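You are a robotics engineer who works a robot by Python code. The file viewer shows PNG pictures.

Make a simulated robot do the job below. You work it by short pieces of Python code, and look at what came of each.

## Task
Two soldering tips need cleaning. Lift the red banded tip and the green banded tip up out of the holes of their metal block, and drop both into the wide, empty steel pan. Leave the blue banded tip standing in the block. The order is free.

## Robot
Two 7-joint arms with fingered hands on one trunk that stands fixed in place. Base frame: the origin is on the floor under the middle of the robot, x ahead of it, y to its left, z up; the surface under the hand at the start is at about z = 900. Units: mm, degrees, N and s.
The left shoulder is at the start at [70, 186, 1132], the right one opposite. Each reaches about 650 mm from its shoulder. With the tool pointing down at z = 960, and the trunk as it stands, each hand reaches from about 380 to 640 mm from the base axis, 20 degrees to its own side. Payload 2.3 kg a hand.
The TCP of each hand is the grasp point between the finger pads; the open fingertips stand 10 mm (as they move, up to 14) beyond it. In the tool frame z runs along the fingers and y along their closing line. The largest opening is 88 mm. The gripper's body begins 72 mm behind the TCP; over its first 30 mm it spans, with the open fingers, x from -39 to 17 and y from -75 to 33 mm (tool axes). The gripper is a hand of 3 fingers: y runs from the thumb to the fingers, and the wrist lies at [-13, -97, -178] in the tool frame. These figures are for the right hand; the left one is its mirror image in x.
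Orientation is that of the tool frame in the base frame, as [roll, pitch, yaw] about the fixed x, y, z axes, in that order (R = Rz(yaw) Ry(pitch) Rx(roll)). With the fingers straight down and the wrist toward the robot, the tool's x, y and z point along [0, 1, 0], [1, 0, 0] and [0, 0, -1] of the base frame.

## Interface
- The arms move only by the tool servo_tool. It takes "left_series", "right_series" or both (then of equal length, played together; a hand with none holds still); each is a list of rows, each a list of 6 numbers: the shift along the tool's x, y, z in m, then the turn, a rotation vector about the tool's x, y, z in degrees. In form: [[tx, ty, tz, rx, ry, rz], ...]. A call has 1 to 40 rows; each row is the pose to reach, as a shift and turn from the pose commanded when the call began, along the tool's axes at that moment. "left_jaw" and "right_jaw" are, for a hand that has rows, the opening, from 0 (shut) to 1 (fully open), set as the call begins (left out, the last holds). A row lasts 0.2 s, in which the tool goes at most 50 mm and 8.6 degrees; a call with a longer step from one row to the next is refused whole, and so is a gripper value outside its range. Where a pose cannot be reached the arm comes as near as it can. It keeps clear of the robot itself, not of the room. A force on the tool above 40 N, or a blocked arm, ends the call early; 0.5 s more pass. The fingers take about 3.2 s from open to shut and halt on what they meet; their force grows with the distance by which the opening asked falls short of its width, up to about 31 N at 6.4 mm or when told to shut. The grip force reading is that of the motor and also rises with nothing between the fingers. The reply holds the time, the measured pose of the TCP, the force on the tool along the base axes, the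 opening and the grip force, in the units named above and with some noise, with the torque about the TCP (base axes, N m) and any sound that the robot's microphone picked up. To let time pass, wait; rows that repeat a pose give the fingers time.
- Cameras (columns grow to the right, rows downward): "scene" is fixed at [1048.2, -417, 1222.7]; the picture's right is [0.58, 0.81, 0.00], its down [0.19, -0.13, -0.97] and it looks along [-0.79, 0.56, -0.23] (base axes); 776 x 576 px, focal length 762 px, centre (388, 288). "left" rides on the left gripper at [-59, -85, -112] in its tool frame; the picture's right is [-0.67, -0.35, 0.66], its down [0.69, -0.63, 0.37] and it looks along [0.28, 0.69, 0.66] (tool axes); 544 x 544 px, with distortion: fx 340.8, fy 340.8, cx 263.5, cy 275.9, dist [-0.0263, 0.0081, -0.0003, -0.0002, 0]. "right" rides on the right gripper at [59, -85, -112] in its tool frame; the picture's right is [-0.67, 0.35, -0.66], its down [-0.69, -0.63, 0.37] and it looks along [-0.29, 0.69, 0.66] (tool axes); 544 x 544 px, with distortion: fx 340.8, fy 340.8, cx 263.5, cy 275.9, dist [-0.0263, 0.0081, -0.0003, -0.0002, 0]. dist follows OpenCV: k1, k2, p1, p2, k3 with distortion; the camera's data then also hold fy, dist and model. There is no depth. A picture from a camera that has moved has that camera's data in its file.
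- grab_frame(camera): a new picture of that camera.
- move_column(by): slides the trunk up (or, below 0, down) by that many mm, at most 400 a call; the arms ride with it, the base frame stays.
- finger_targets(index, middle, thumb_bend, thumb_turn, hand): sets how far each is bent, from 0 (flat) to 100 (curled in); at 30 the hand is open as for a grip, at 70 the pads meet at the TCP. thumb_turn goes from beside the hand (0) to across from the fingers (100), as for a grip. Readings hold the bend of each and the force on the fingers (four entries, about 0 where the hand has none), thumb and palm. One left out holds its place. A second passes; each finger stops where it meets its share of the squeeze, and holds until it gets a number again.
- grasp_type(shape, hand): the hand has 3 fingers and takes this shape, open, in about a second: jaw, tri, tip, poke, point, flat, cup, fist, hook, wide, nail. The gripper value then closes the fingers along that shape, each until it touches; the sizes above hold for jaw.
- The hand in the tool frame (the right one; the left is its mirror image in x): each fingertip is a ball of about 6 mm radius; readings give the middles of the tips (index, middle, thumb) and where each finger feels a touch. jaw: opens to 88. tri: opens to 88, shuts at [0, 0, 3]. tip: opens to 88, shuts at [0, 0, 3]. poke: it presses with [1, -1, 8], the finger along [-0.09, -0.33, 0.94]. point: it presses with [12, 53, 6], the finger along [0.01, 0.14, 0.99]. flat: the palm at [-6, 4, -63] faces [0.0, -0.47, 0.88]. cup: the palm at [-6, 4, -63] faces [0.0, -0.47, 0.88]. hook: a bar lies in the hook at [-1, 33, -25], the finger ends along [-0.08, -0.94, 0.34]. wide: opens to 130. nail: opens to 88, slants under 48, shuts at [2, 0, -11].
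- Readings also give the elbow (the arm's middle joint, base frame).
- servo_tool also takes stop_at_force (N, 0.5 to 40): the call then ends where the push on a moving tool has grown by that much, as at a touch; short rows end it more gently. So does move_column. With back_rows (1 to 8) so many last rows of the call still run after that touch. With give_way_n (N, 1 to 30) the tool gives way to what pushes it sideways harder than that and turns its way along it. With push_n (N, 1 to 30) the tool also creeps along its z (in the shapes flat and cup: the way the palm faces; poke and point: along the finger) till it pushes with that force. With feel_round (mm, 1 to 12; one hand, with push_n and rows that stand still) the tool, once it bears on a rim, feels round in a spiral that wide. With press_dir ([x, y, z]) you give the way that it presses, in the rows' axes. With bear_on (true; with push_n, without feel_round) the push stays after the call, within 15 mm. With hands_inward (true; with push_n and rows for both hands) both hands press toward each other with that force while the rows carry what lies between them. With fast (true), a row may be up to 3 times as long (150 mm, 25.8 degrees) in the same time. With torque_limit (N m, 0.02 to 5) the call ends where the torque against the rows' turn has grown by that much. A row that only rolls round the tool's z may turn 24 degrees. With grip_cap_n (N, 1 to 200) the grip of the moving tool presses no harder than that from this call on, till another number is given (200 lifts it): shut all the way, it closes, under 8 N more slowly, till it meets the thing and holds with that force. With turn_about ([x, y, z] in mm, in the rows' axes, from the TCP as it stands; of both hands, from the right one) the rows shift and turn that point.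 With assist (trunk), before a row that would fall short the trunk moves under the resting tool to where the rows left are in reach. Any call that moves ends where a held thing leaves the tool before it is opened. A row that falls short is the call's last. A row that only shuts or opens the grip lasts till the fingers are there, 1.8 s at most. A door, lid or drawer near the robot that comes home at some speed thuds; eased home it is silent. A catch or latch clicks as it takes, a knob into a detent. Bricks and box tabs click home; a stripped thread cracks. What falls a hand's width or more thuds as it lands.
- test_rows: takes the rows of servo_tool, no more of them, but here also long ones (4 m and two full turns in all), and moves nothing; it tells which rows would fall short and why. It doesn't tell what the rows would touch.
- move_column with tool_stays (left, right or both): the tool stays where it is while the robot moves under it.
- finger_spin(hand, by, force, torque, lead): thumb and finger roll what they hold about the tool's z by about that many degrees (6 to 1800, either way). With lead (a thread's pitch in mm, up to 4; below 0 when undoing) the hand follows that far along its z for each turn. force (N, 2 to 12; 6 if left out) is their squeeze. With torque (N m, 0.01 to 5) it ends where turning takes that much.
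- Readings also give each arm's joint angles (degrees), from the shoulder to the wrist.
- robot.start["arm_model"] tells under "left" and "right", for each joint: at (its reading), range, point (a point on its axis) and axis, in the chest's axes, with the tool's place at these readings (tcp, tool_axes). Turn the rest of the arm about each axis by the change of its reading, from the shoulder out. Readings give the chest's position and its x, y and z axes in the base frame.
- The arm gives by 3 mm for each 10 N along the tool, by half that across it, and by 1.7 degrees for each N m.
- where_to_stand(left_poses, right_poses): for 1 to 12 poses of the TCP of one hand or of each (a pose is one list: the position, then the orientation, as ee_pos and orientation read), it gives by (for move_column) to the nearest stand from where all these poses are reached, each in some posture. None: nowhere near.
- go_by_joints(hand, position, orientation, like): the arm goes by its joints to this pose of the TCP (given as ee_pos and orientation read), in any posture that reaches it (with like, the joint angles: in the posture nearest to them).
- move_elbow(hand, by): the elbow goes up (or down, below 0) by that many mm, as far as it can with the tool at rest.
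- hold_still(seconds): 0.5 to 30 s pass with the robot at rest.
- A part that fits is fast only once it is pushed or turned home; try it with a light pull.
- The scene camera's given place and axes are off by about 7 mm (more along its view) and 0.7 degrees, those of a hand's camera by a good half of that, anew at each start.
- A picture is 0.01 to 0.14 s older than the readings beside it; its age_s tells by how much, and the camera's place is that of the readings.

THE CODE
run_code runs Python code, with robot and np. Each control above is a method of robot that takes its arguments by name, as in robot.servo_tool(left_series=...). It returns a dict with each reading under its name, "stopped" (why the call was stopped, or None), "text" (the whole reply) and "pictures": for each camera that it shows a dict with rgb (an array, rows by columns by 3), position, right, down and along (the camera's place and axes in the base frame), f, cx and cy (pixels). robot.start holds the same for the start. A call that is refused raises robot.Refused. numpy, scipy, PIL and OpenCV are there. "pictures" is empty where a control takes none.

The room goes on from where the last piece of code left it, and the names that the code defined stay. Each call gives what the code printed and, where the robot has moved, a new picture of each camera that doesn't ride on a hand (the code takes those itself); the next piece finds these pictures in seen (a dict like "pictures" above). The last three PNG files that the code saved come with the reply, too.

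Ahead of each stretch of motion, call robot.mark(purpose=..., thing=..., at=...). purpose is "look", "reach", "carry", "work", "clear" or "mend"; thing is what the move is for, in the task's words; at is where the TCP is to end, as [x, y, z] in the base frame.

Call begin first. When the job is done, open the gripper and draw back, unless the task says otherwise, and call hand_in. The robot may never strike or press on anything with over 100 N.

Request:
begin()

```text
The code runs in /workdir/runs/start0.
t: 0.0
left_ee_pos: [419.7, 175.4, 1155.1]
left_orientation: [180.0, 0.0, 90.0]
left_wrist_force: [-0.9, 0.3, -0.3]
left_moment: [0.0, 0.02, 0.02]
left_grip_width: 87.5
left_grasp_force: 0.0
left_shape: jaw
left_bend: [30.0, 30.0, 30.0, 97.0]
left_finger forces: [0.0, 0.1, 0.0, 0.0, 0.1, 0.0]
left_fingertips: [[-5.5, 49.8, 1.6], [8.3, 49.8, 2.9], [0.3, -50.5, 0.6]]
left_joint angles: [151.9, 43.1, 58.4, 99.4, 105.9, 73.8, -130.9]
left_elbow: [165.9, 324.0, 1285.4]
right_ee_pos: [427.4, -155.5, 1127.3]
right_orientation: [-179.9, 0.0, 90.0]
right_wrist_force: [0.3, -0.5, 0.1]
right_moment: [0.02, 0.0, 0.01]
right_grip_width: 87.4
right_grasp_force: 0.1
right_shape: jaw
right_bend: [30.0, 30.0, 30.0, 97.0]
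right_finger forces: [0.0, 0.0, 0.0, 0.1, 0.0, 0.0]
right_fingertips: [[4.3, 49.3, 2.2], [-9.2, 50.0, 2.6], [-0.5, -50.2, 0.8]]
right_joint angles: [168.5, 19.8, 22.9, 103.3, -46.8, -43.0, 39.5]
right_elbow: [135.5, -255.5, 1340.1]
trunk travel left (down, up): [-690.0, 150.0]
chest position: [4.1, 0.3, 1131.0]
chest axes: [[1.0, -0.0002, -0.004], [0.0002, 1.0, -0.0005], [0.004, 0.0005, 1.0]]
at 0 s; pictures: scene
```

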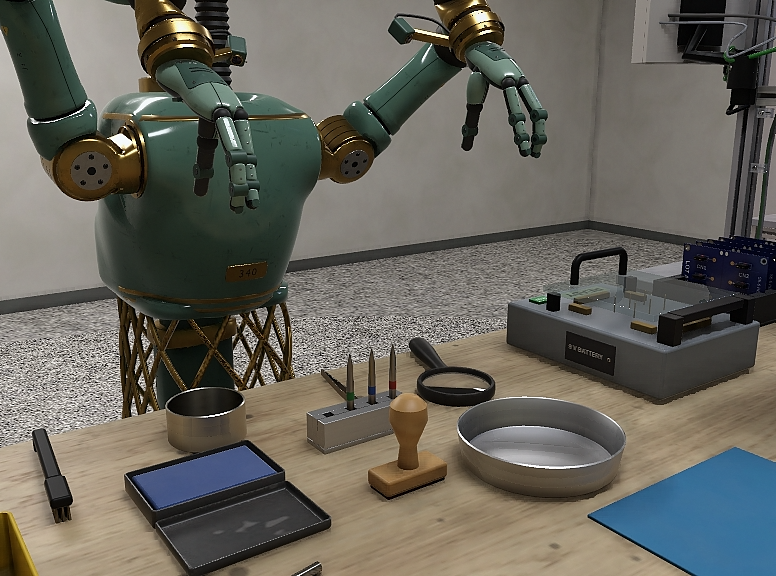

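```python
from PIL import Image
import cv2
print(robot.start.keys())
print(robot.start['arm_model'])
P={}
for c in ['scene','left','right']:
    r=robot.grab_frame(camera=c)
    p=r['pictures'][c]; P[c]=p
    print(c,{k:v for k,v in p.items() if k!='rgb'})
im=Image.fromarray(P['scene']['rgb']).crop((280,320,520,510)).resize((1200,950),Image.LANCZOS); im.save('s.png')
Image.fromarray(P['left']['rgb']).resize((1088,1088),Image.LANCZOS).save('l.png')
Image.fromarray(P['right']['rgb']).resize((1088,1088),Image.LANCZOS).save('r.png')
```

```text
dict_keys(['stopped', 'text', 't', 'left_ee_pos', 'left_orientation', 'left_wrist_force', 'left_moment', 'left_grip_width', 'left_grasp_force', 'left_shape', 'left_bend', 'left_finger forces', 'left_fingertips', 'left_joint angles', 'left_elbow', 'right_ee_pos', 'right_orientation', 'right_wrist_force', 'right_moment', 'right_grip_width', 'right_grasp_force', 'right_shape', 'right_bend', 'right_finger forces', 'right_fingertips', 'right_joint angles', 'right_elbow', 'trunk travel left (down, up)', 'chest position', 'chest axes', 'pictures', 'arm_model'])
{'left': {'at': [151.89, 43.05, 58.41, 99.4, 105.91, 73.76, -130.91], 'range': [[-66.0, 170.0], [-23.0, 147.0], [-147.0, 147.0], [2.0, 144.0], [-164.0, 164.0], [-115.0, 115.0], [-172.0, 172.0]], 'point': [[65.5, 131.6, 0.0], [65.5, 185.4, 0.1], [88.9, 232.2, 44.4], [160.6, 327.2, 154.1], [216.3, 291.3, 180.6], [312.5, 187.1, 203.5], [345.9, 187.1, 159.8]], 'axis': [[0.0, -1.0, -0.0005], [-0.8839, -0.0002, 0.4676], [-0.3417, -0.6823, -0.6462], [0.5857, 0.3832, -0.7143], [-0.6693, 0.7257, -0.1595], [0.6003, 0.6546, 0.4595], [-0.6076, -0.0004, 0.7943]], 'slides': [False, False, False, False, False, False, False], 'tcp': [410.6, 174.5, 26.4], 'tool_axes': [[0.0, 1.0, 0.0005], [1.0, 0.0,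 0.0072], [0.0072, 0.0005, -1.0]]}, 'right': {'at': [168.54, 19.78, 22.86, 103.32, -46.83, -42.99, 39.5], 'range': [[-66.0, 170.0], [-23.0, 147.0], [-147.0, 147.0], [2.0, 144.0], [-164.0, 164.0], [-115.0, 115.0], [-172.0, 172.0]], 'point': [[65.5, -132.8, -0.1], [65.5, -186.5, -0.1], [78.0, -209.8, 63.2], [128.8, -255.6, 209.9], [196.1, -232.0, 212.6], [319.9, -169.6, 175.1], [353.3, -169.6, 131.4]], 'axis': [[0.0, -1.0, -0.0005], [0.9809, 0.0001, -0.1947], [0.1832, -0.3388, 0.9228], [-0.3204, 0.8669, 0.3819], [0.8622, 0.4338, -0.2615], [0.5053, -0.7721, 0.3853], [0.607, 0.0007, -0.7947]], 'slides': [False, False, False, False, False, False, False], 'tcp': [418.0, -156.8, -2.1], 'tool_axes': [[0.0002, 1.0, 0.001], [1.0, -0.0002, 0.0065], [0.0065, 0.001, -1.0]]}}
scene {'position': array([1048.2, -417. , 1222.7]), 'right': array([0.58  , 0.8146, 0.    ]), 'down': array([ 0.1881, -0.134 , -0.973 ]), 'along': array([-0.7926,  0.5644, -0.231 ]), 'f': 762.2, 'cx': 388.0, 'cy': 288.0, 'age_s': 0.039}
left {'position': array([ 335.5,  116. , 1267. ]), 'right': array([-0.3505, -0.6702, -0.6542]), 'down': array([-0.63  ,  0.6856, -0.3648]), 'along': array([ 0.693 ,  0.2843, -0.6625]), 'f': 340.8, 'cx': 263.5, 'cy': 275.9, 'fy': 340.8, 'dist': array([-0.0263,  0.0081, -0.0003, -0.0002,  0.    ]), 'model': 'radial', 'age_s': 0.049}
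right {'position': array([ 342.6,  -97.4, 1239.1]), 'right': array([ 0.3482, -0.6713,  0.6543]), 'down': array([-0.6314, -0.6838, -0.3656]), 'along': array([ 0.6929, -0.2858, -0.662 ]), 'f': 340.8, 'cx': 263.5, 'cy': 275.9, 'fy': 340.8, 'dist': array([-0.0263,  0.0081, -0.0003, -0.0002,  0.    ]), 'model': 'radial', 'age_s': 0.026}
at 0 s; pictures: s.png, l.png, r.png
```

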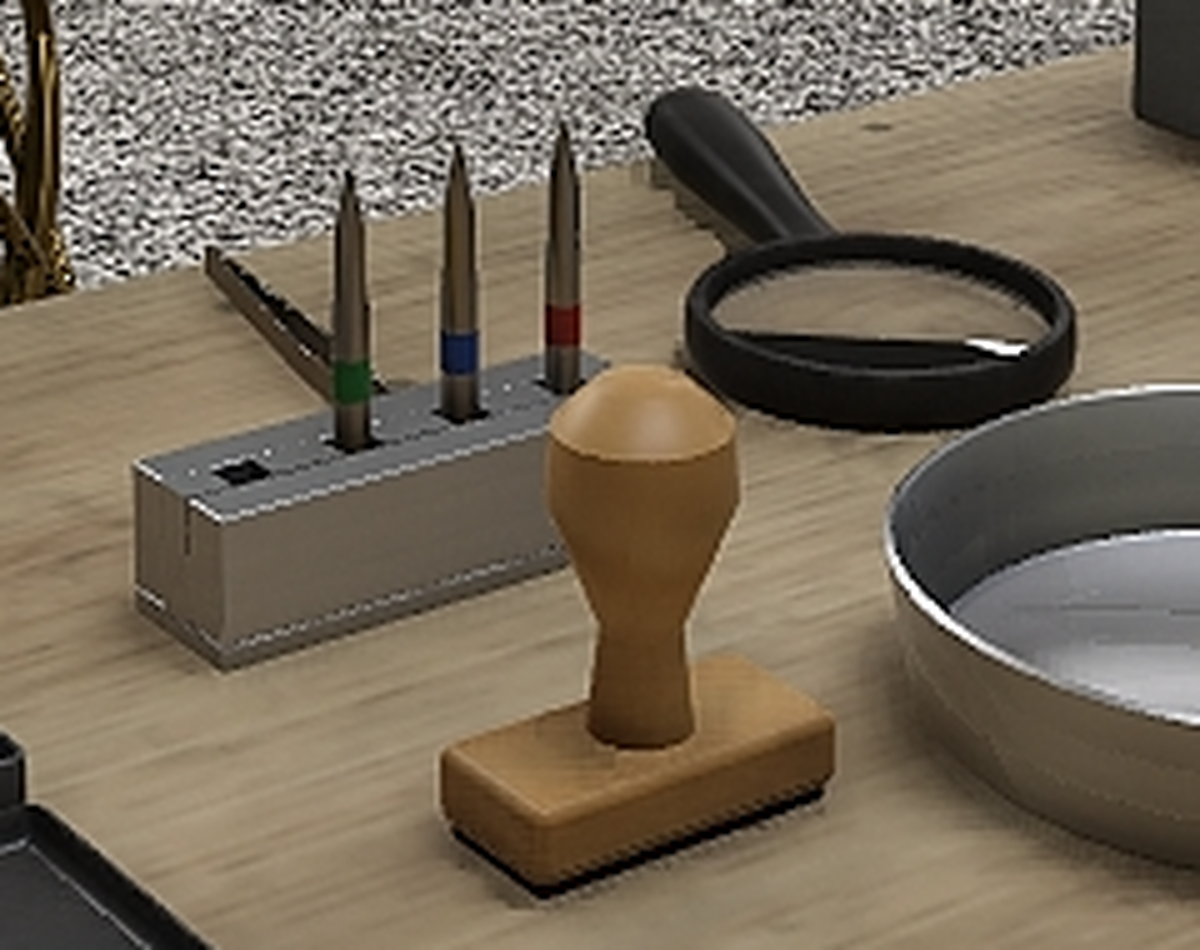

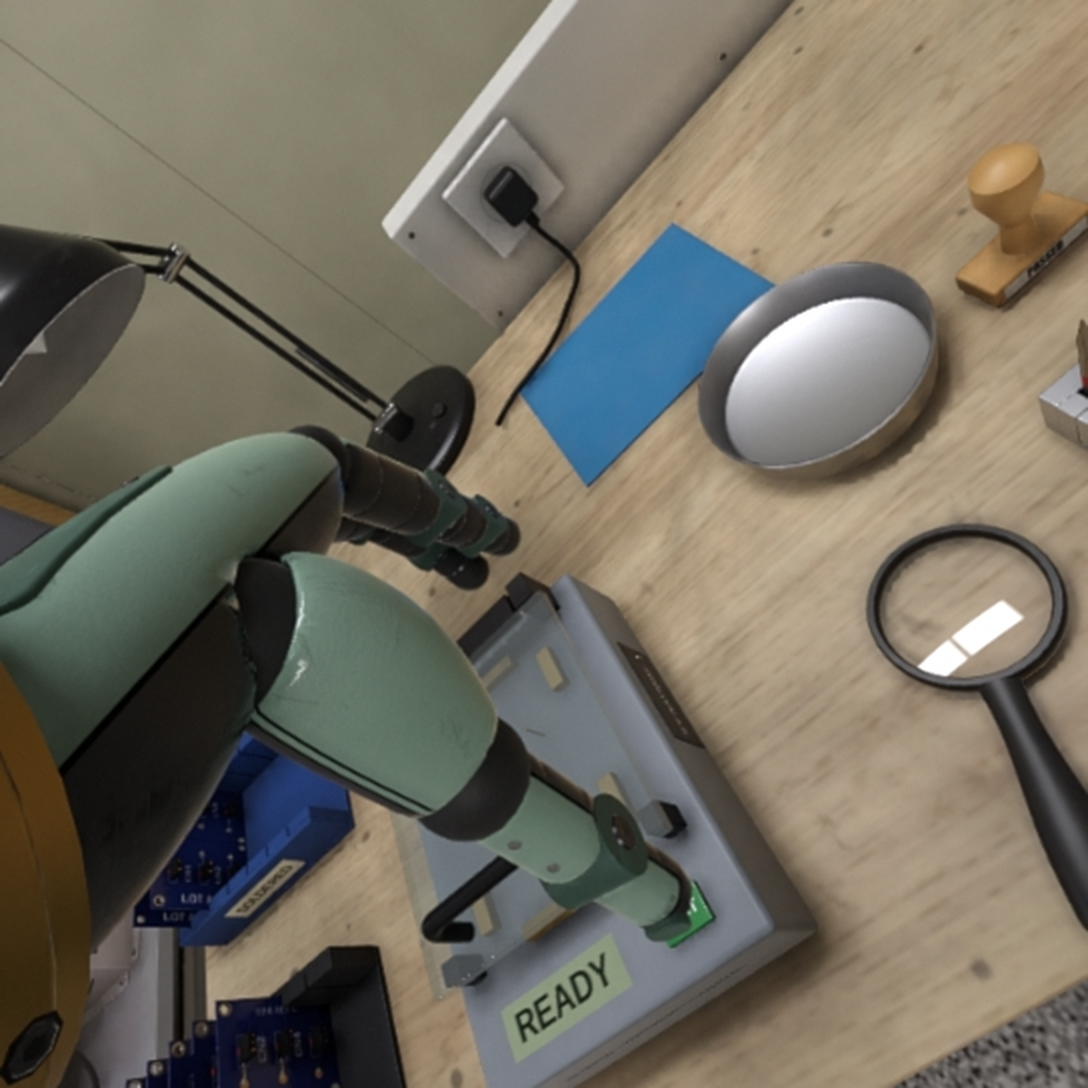

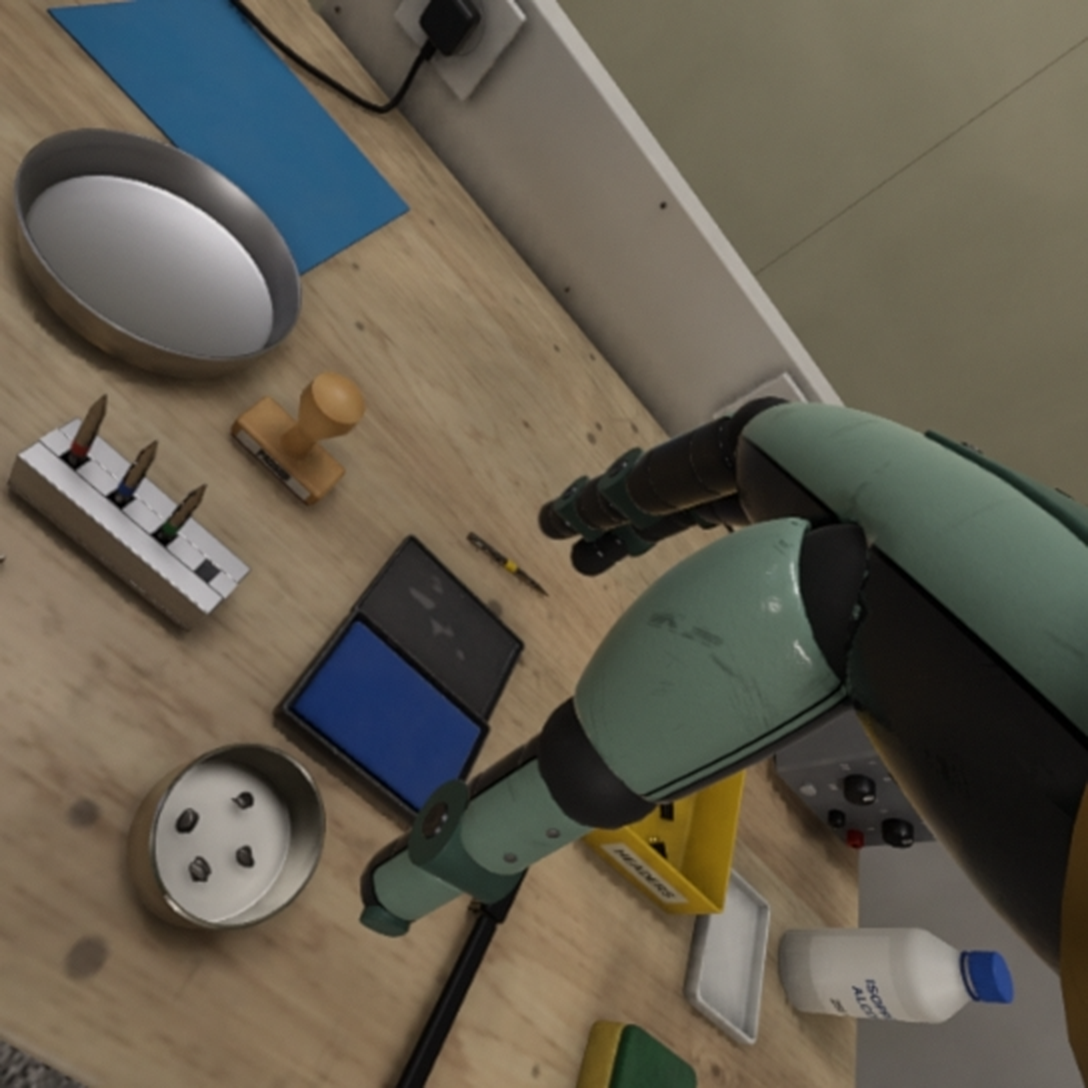

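```python
from PIL import ImageDraw
def zoom(p,box,s,name,grid=10,pts=None):
    im=Image.fromarray(p['rgb']).crop(box).resize(((box[2]-box[0])*s,(box[3]-box[1])*s),Image.BICUBIC)
    d=ImageDraw.Draw(im)
    for x in range((box[0]//grid+1)*grid,box[2],grid):
        X=(x-box[0]+.5)*s; d.line([(X,0),(X,8)],fill='yellow'); d.text((X+2,8),str(x),fill='yellow')
    for y in range((box[1]//grid+1)*grid,box[3],grid):
        Y=(y-box[1]+.5)*s; d.line([(0,Y),(8,Y)],fill='yellow'); d.text((10,Y-4),str(y),fill='yellow')
    if pts is not None:
        for (u,v) in pts:
            X=(u-box[0]+.5)*s;Y=(v-box[1]+.5)*s
            d.line([(X-5,Y),(X+5,Y)],fill='cyan'); d.line([(X,Y-5),(X,Y+5)],fill='cyan')
    im.save(name)
def avg(c,n=8):
    ps=[robot.grab_frame(camera=c)['pictures'][c] for i in range(n)]
    p=dict(ps[0]); p['rgb']=np.mean([q['rgb'].astype(float) for q in ps],0).round().astype(np.uint8)
    for k in ['position','right','down','along']: p[k]=np.mean([q[k] for q in ps],0)
    return p
for c in P: P[c]=avg(c)
P0=dict(P)
zoom(P['scene'],(295,335,425,465),8,'s.png')
zoom(P['right'],(0,185,135,320),8,'r.png')
zoom(P['left'],(430,60,544,240),6,'l.png')
```

```text
at 0 s; pictures: s.png, r.png, l.png
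```

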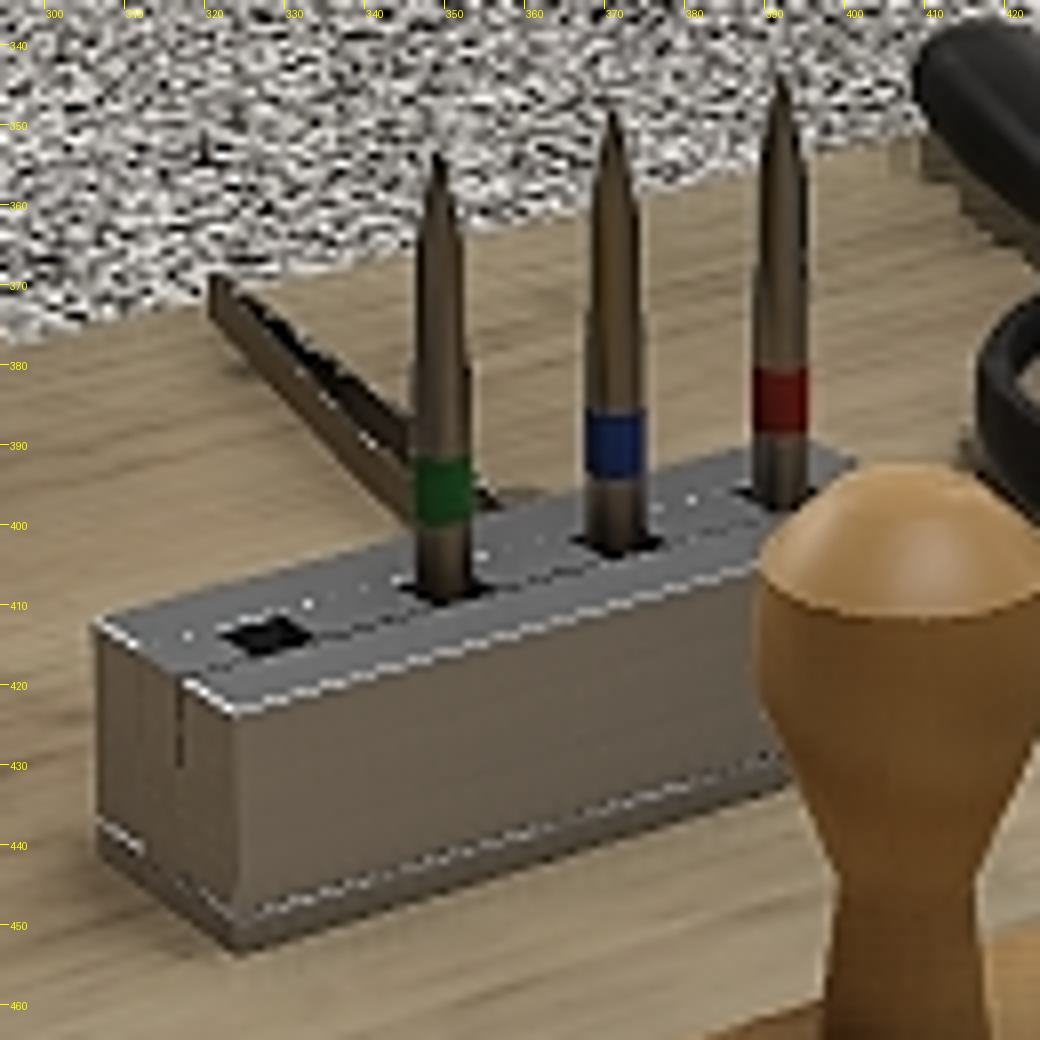

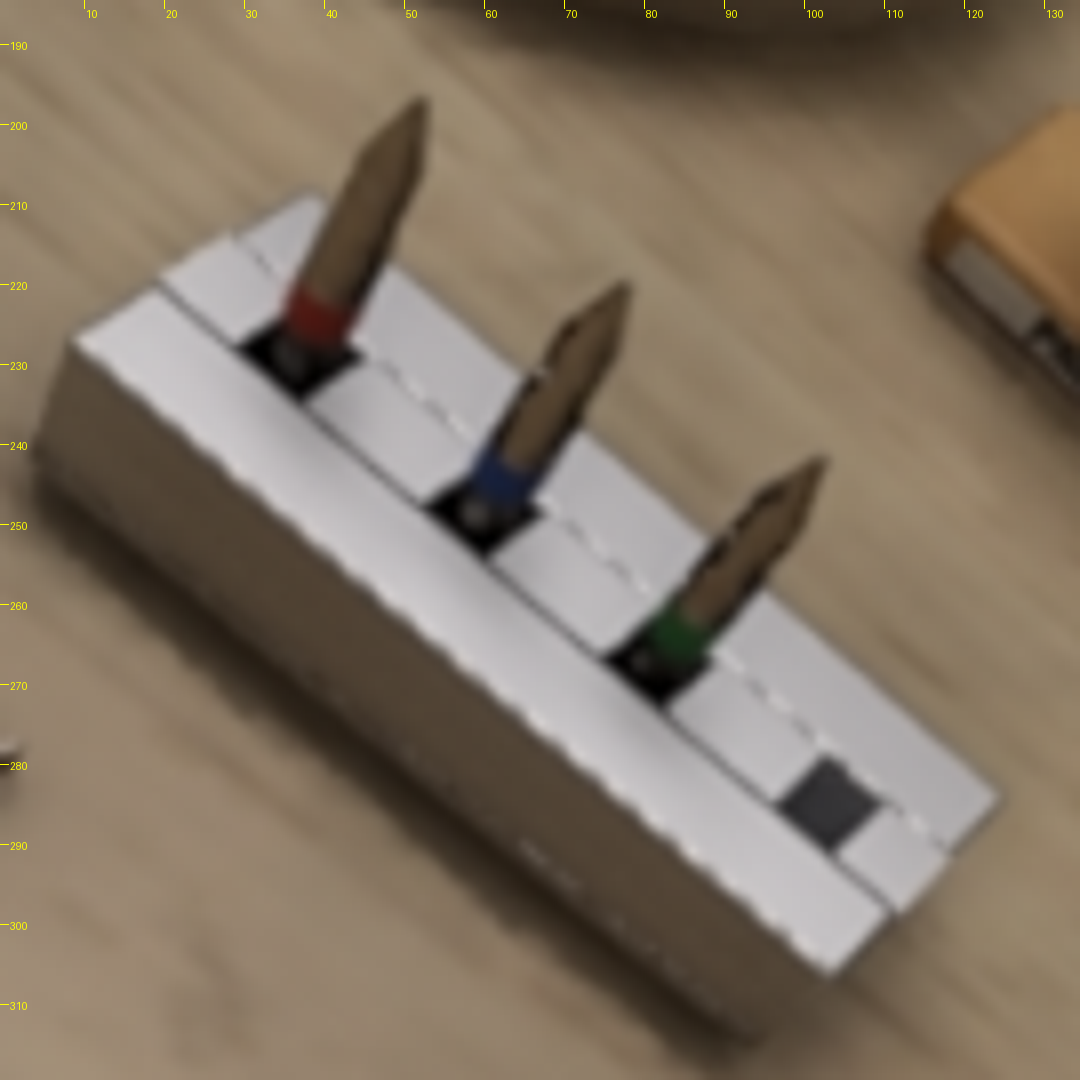

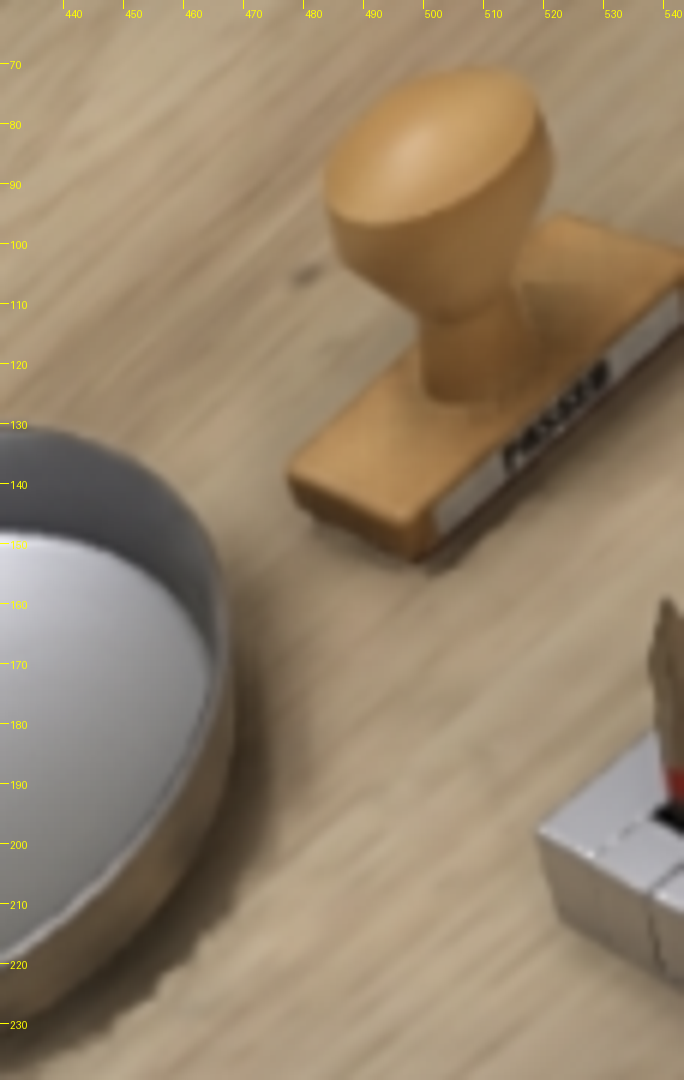

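```python
from scipy.spatial.transform import Rotation as Rot
def camR(p):
    M=np.array([p['right'],p['down'],p['along']],float)
    U,S,Vt=np.linalg.svd(M); return U@Vt
def K(p): return np.array([[p['f'],0,p['cx']],[0,p.get('fy',p['f']),p['cy']],[0,0,1.]])
def D(p): return np.array(p.get('dist',np.zeros(5)),float)
def ray(p,uv):
    n=cv2.undistortPoints(np.array([[uv]],float),K(p),D(p))[0,0]
    d=camR(p).T@np.array([n[0],n[1],1]); return np.array(p['position'],float),d/np.linalg.norm(d)
def proj(p,X):
    X=np.atleast_2d(np.array(X,float)); c=(X-p['position'])@camR(p).T
    return cv2.projectPoints(c,np.zeros(3),np.zeros(3),K(p),D(p))[0][:,0]
def tri(obs):
    A=np.zeros((3,3));b=np.zeros(3)
    for p,uv in obs:
        o,d=ray(p,uv); M=np.eye(3)-np.outer(d,d);A+=M;b+=M@o
    X=np.linalg.solve(A,b)
    return X,[np.round(proj(p,X)[0]-uv,1) for p,uv in obs]
def onz(p,uv,z):
    o,d=ray(p,uv); return o+d*(z-o[2])/d[2]
np.set_printoptions(precision=1,suppress=True)
OBS={
'gtop':{'scene':(349.2,353),'right':(102.5,241.5)},
'btop':{'scene':(371,348),'right':(77.8,219.5)},
'rtop':{'scene':(392.2,343.5),'right':(52.5,196.3),'left':(540.6,159)},
'hole0':{'scene':(327.8,413.8),'right':(103,285)},
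'ghole':{'scene':(350.2,408.2),'right':(81.7,267)},
'bhole':{'scene':(371.6,402.2),'right':(59.7,248.3)},
'rhole':{'scene':(392.3,396.2),'right':(36.9,228.5)},
'c_near_r':{'scene':(306,412),'right':(103,306.5)},
'c_far_r':{'scene':(324,423.3),'right':(124.5,284)},
'c_far_l':{'right':(38.5,208),'left':(519,197.8)},
'c_near_l':{'scene':(395.5,389.5),'right':(8.5,227)},
}
for k,o in OBS.items():
    print(k,*tri([(P[c],uv) for c,uv in o.items()]))
def pose(r,h):
    return np.array(r[h+'_ee_pos'],float),Rot.from_euler('xyz',r[h+'_orientation'],degrees=True).as_matrix()
FT={}
for h in ['left','right']:
    t,R=pose(robot.start,h); FT[h]=np.array(robot.start[h+'_fingertips'])@R.T+t
zoom(P['scene'],(180,140,280,230),10,'s.png',pts=proj(P['scene'],FT['right']))
zoom(P['scene'],(450,90,560,180),10,'s2.png',pts=proj(P['scene'],FT['left']))
zoom(P['right'],(160,220,340,490),4,'r.png',pts=proj(P['right'],FT['right']))
```

```text
gtop [ 492.5  -68.5 1005.6] [array([-3.8,  1.6]), array([-1.5, -4.9])]
btop [ 493.   -45.7 1005.6] [array([-4.2,  2.1]), array([-1.6, -6. ])]
rtop [ 492.4  -17.6 1001.2] [array([-1.1,  5.5]), array([-11. ,  -8.4]), array([  5.8, -10.2])]
hole0 [492.8 -91.1 953.3] [array([-2.8,  0.8]), array([-1.1, -2.8])]
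ghole [493.3 -68.2 953. ] [array([-3.3,  1.2]), array([-1.2, -3.6])]
bhole [493.7 -45.3 953.2] [array([-3.8,  1.6]), array([-1.4, -4.5])]
rhole [494.2 -22.3 953.6] [array([-4.2,  2.1]), array([-1.6, -5.4])]
c_near_r [ 477.5 -104.2  953.3] [array([-2. ,  0.5]), array([-0.9, -2.1])]
c_far_r [ 507.3 -103.6  952.4] [array([-2.7,  0.7]), array([-1. , -2.5])]
c_far_l [519.4  -6.2 926.5] [array([-2. ,  1.5]), array([-1.8, -1.6])]
c_near_l [480.5  -9.3 952.9] [array([-4.6,  2.3]), array([-2. , -6.4])]
at 0 s; pictures: s.png, s2.png, r.png
```

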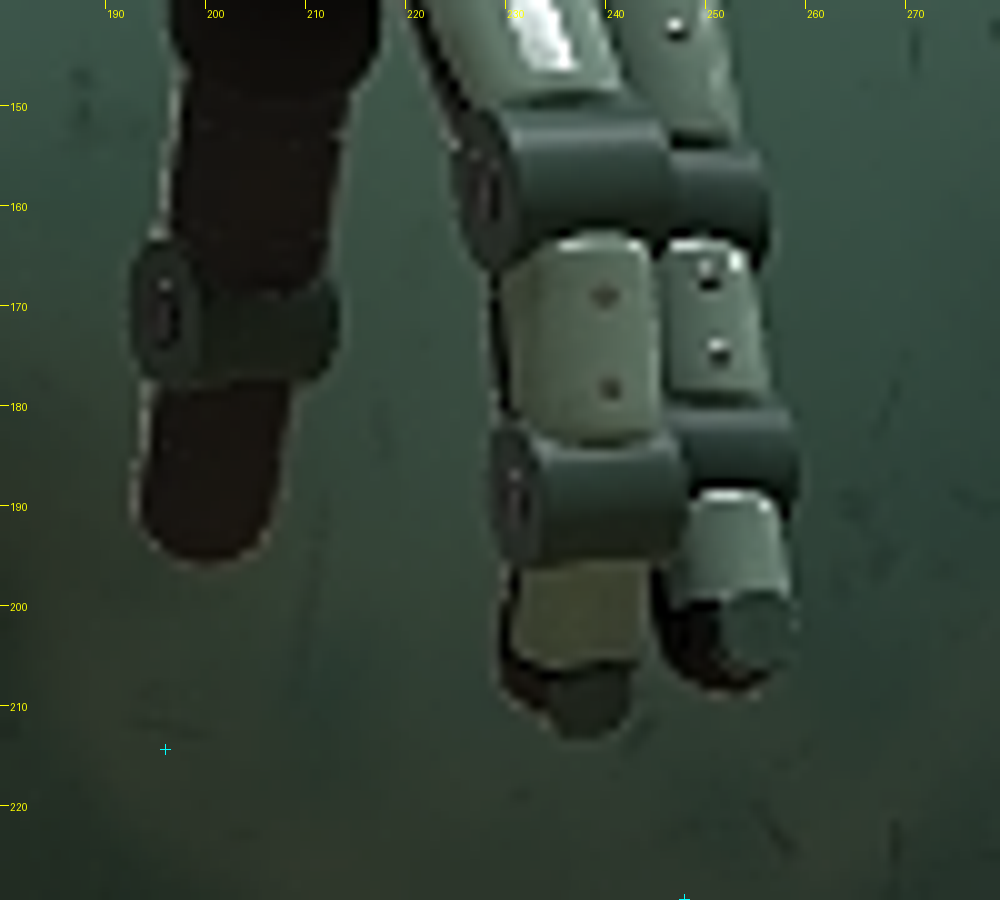

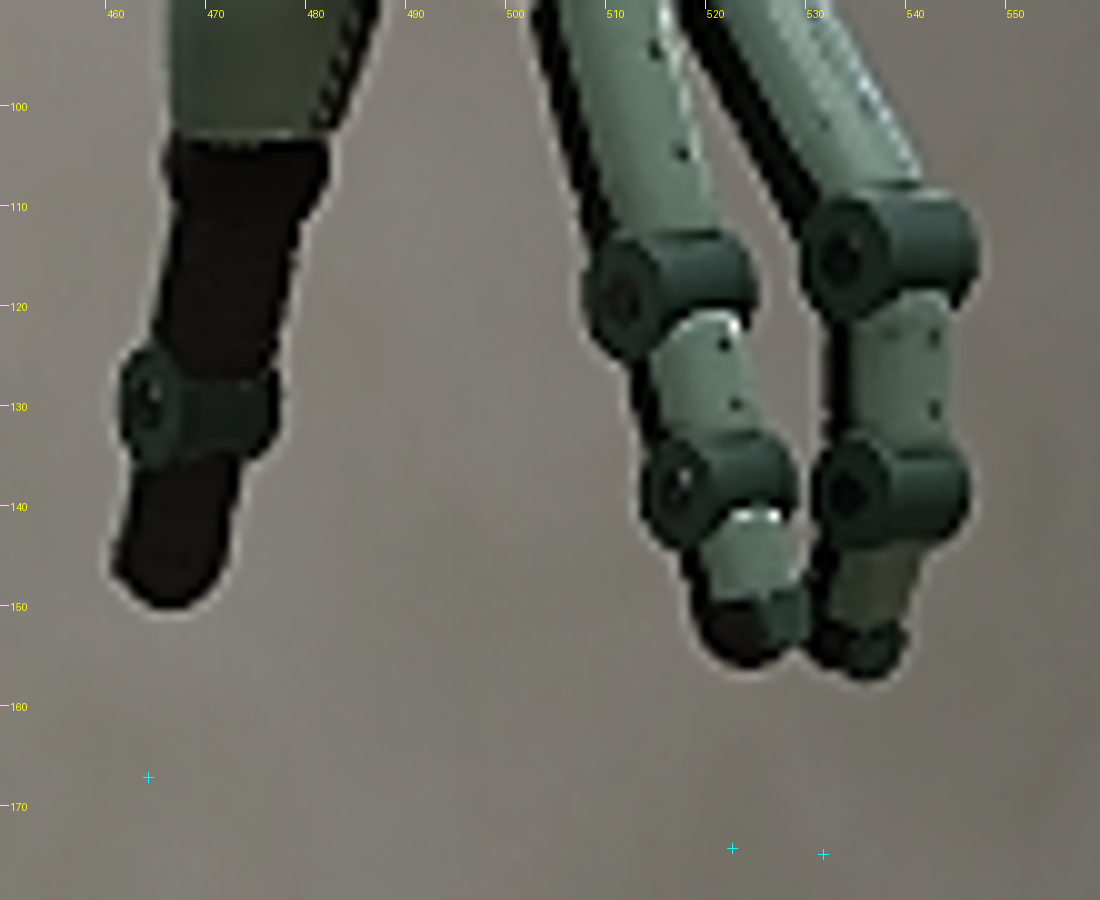

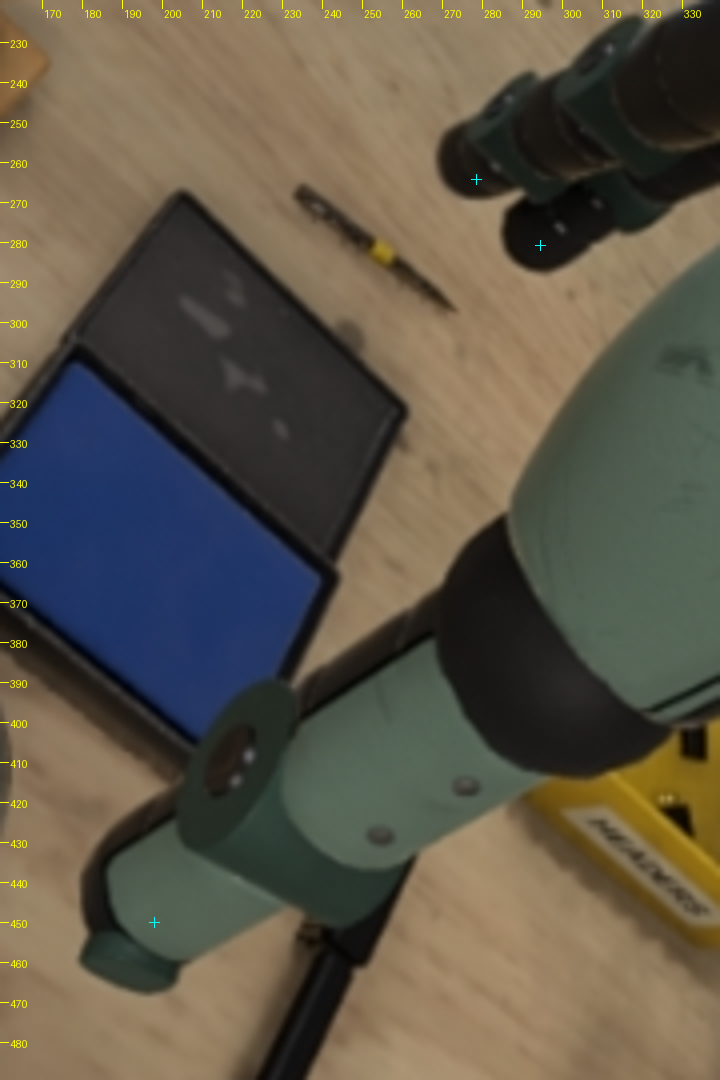

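```python
zoom(P['scene'],(110,380,460,576),4,'s.png',grid=20)
zoom(P['scene'],(400,280,776,576),4,'s2.png',grid=20)
zoom(P['left'],(200,100,544,500),3,'l.png',grid=20,pts=proj(P['left'],FT['left']))
```

```text
at 0 s; pictures: s.png, s2.png, l.png
```

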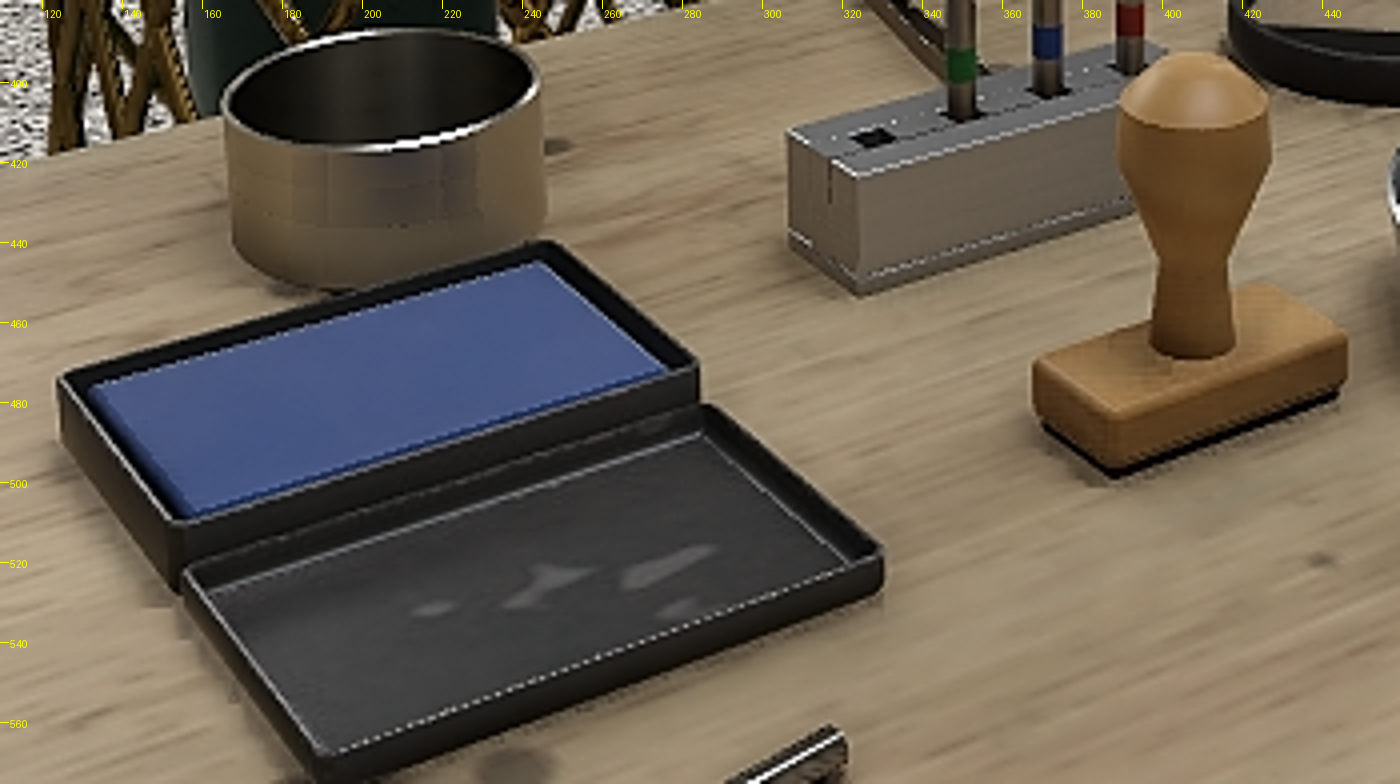

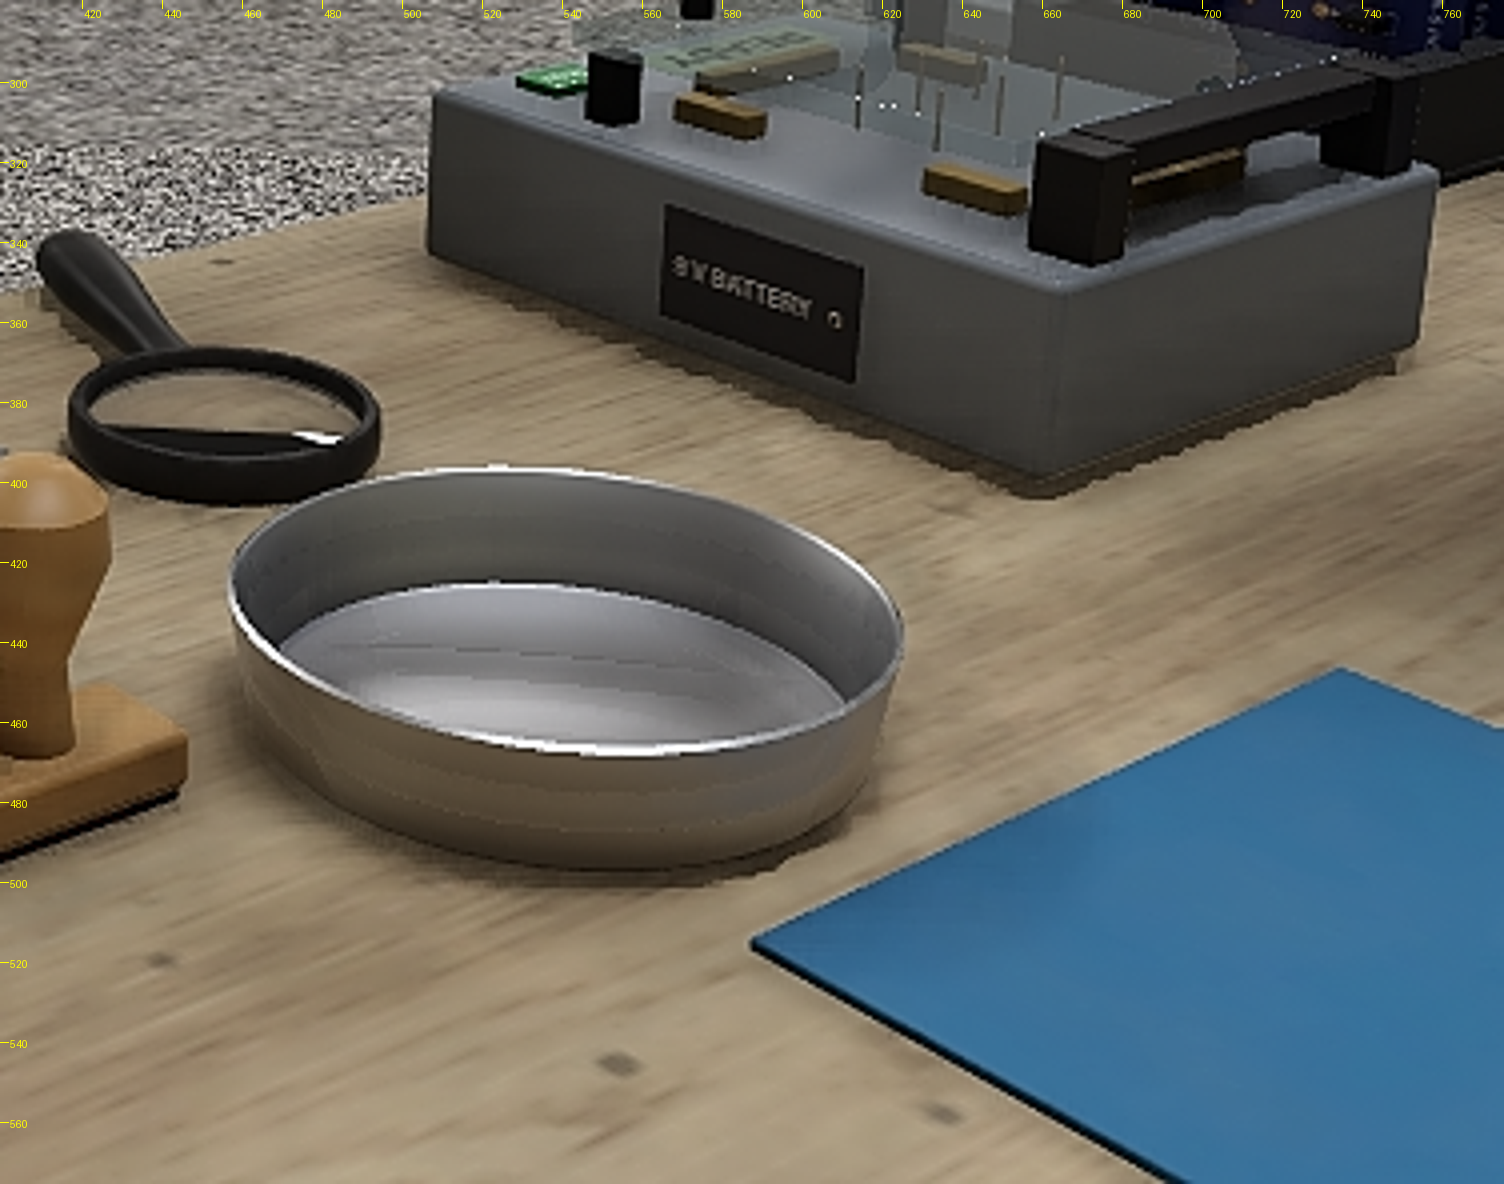

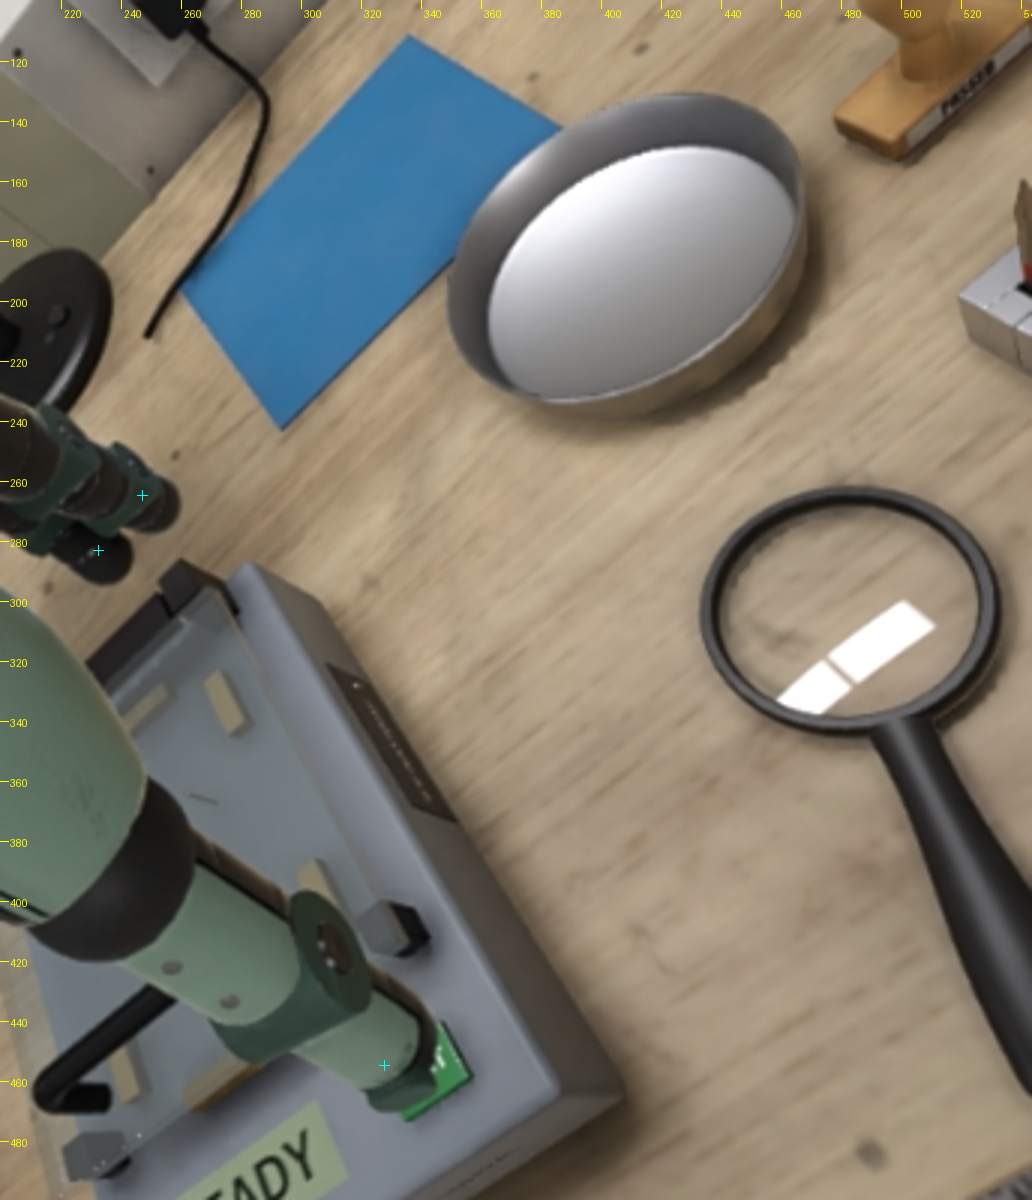

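```python
zoom(P['right'],(0,0,280,280),4,'r.png',grid=20)
zoom(P['right'],(50,240,320,480),4,'r2.png',grid=20)
zoom(P['left'],(210,230,300,320),10,'l.png',grid=10,pts=proj(P['left'],FT['left']))
```

```text
at 0 s; pictures: r.png, r2.png, l.png
```

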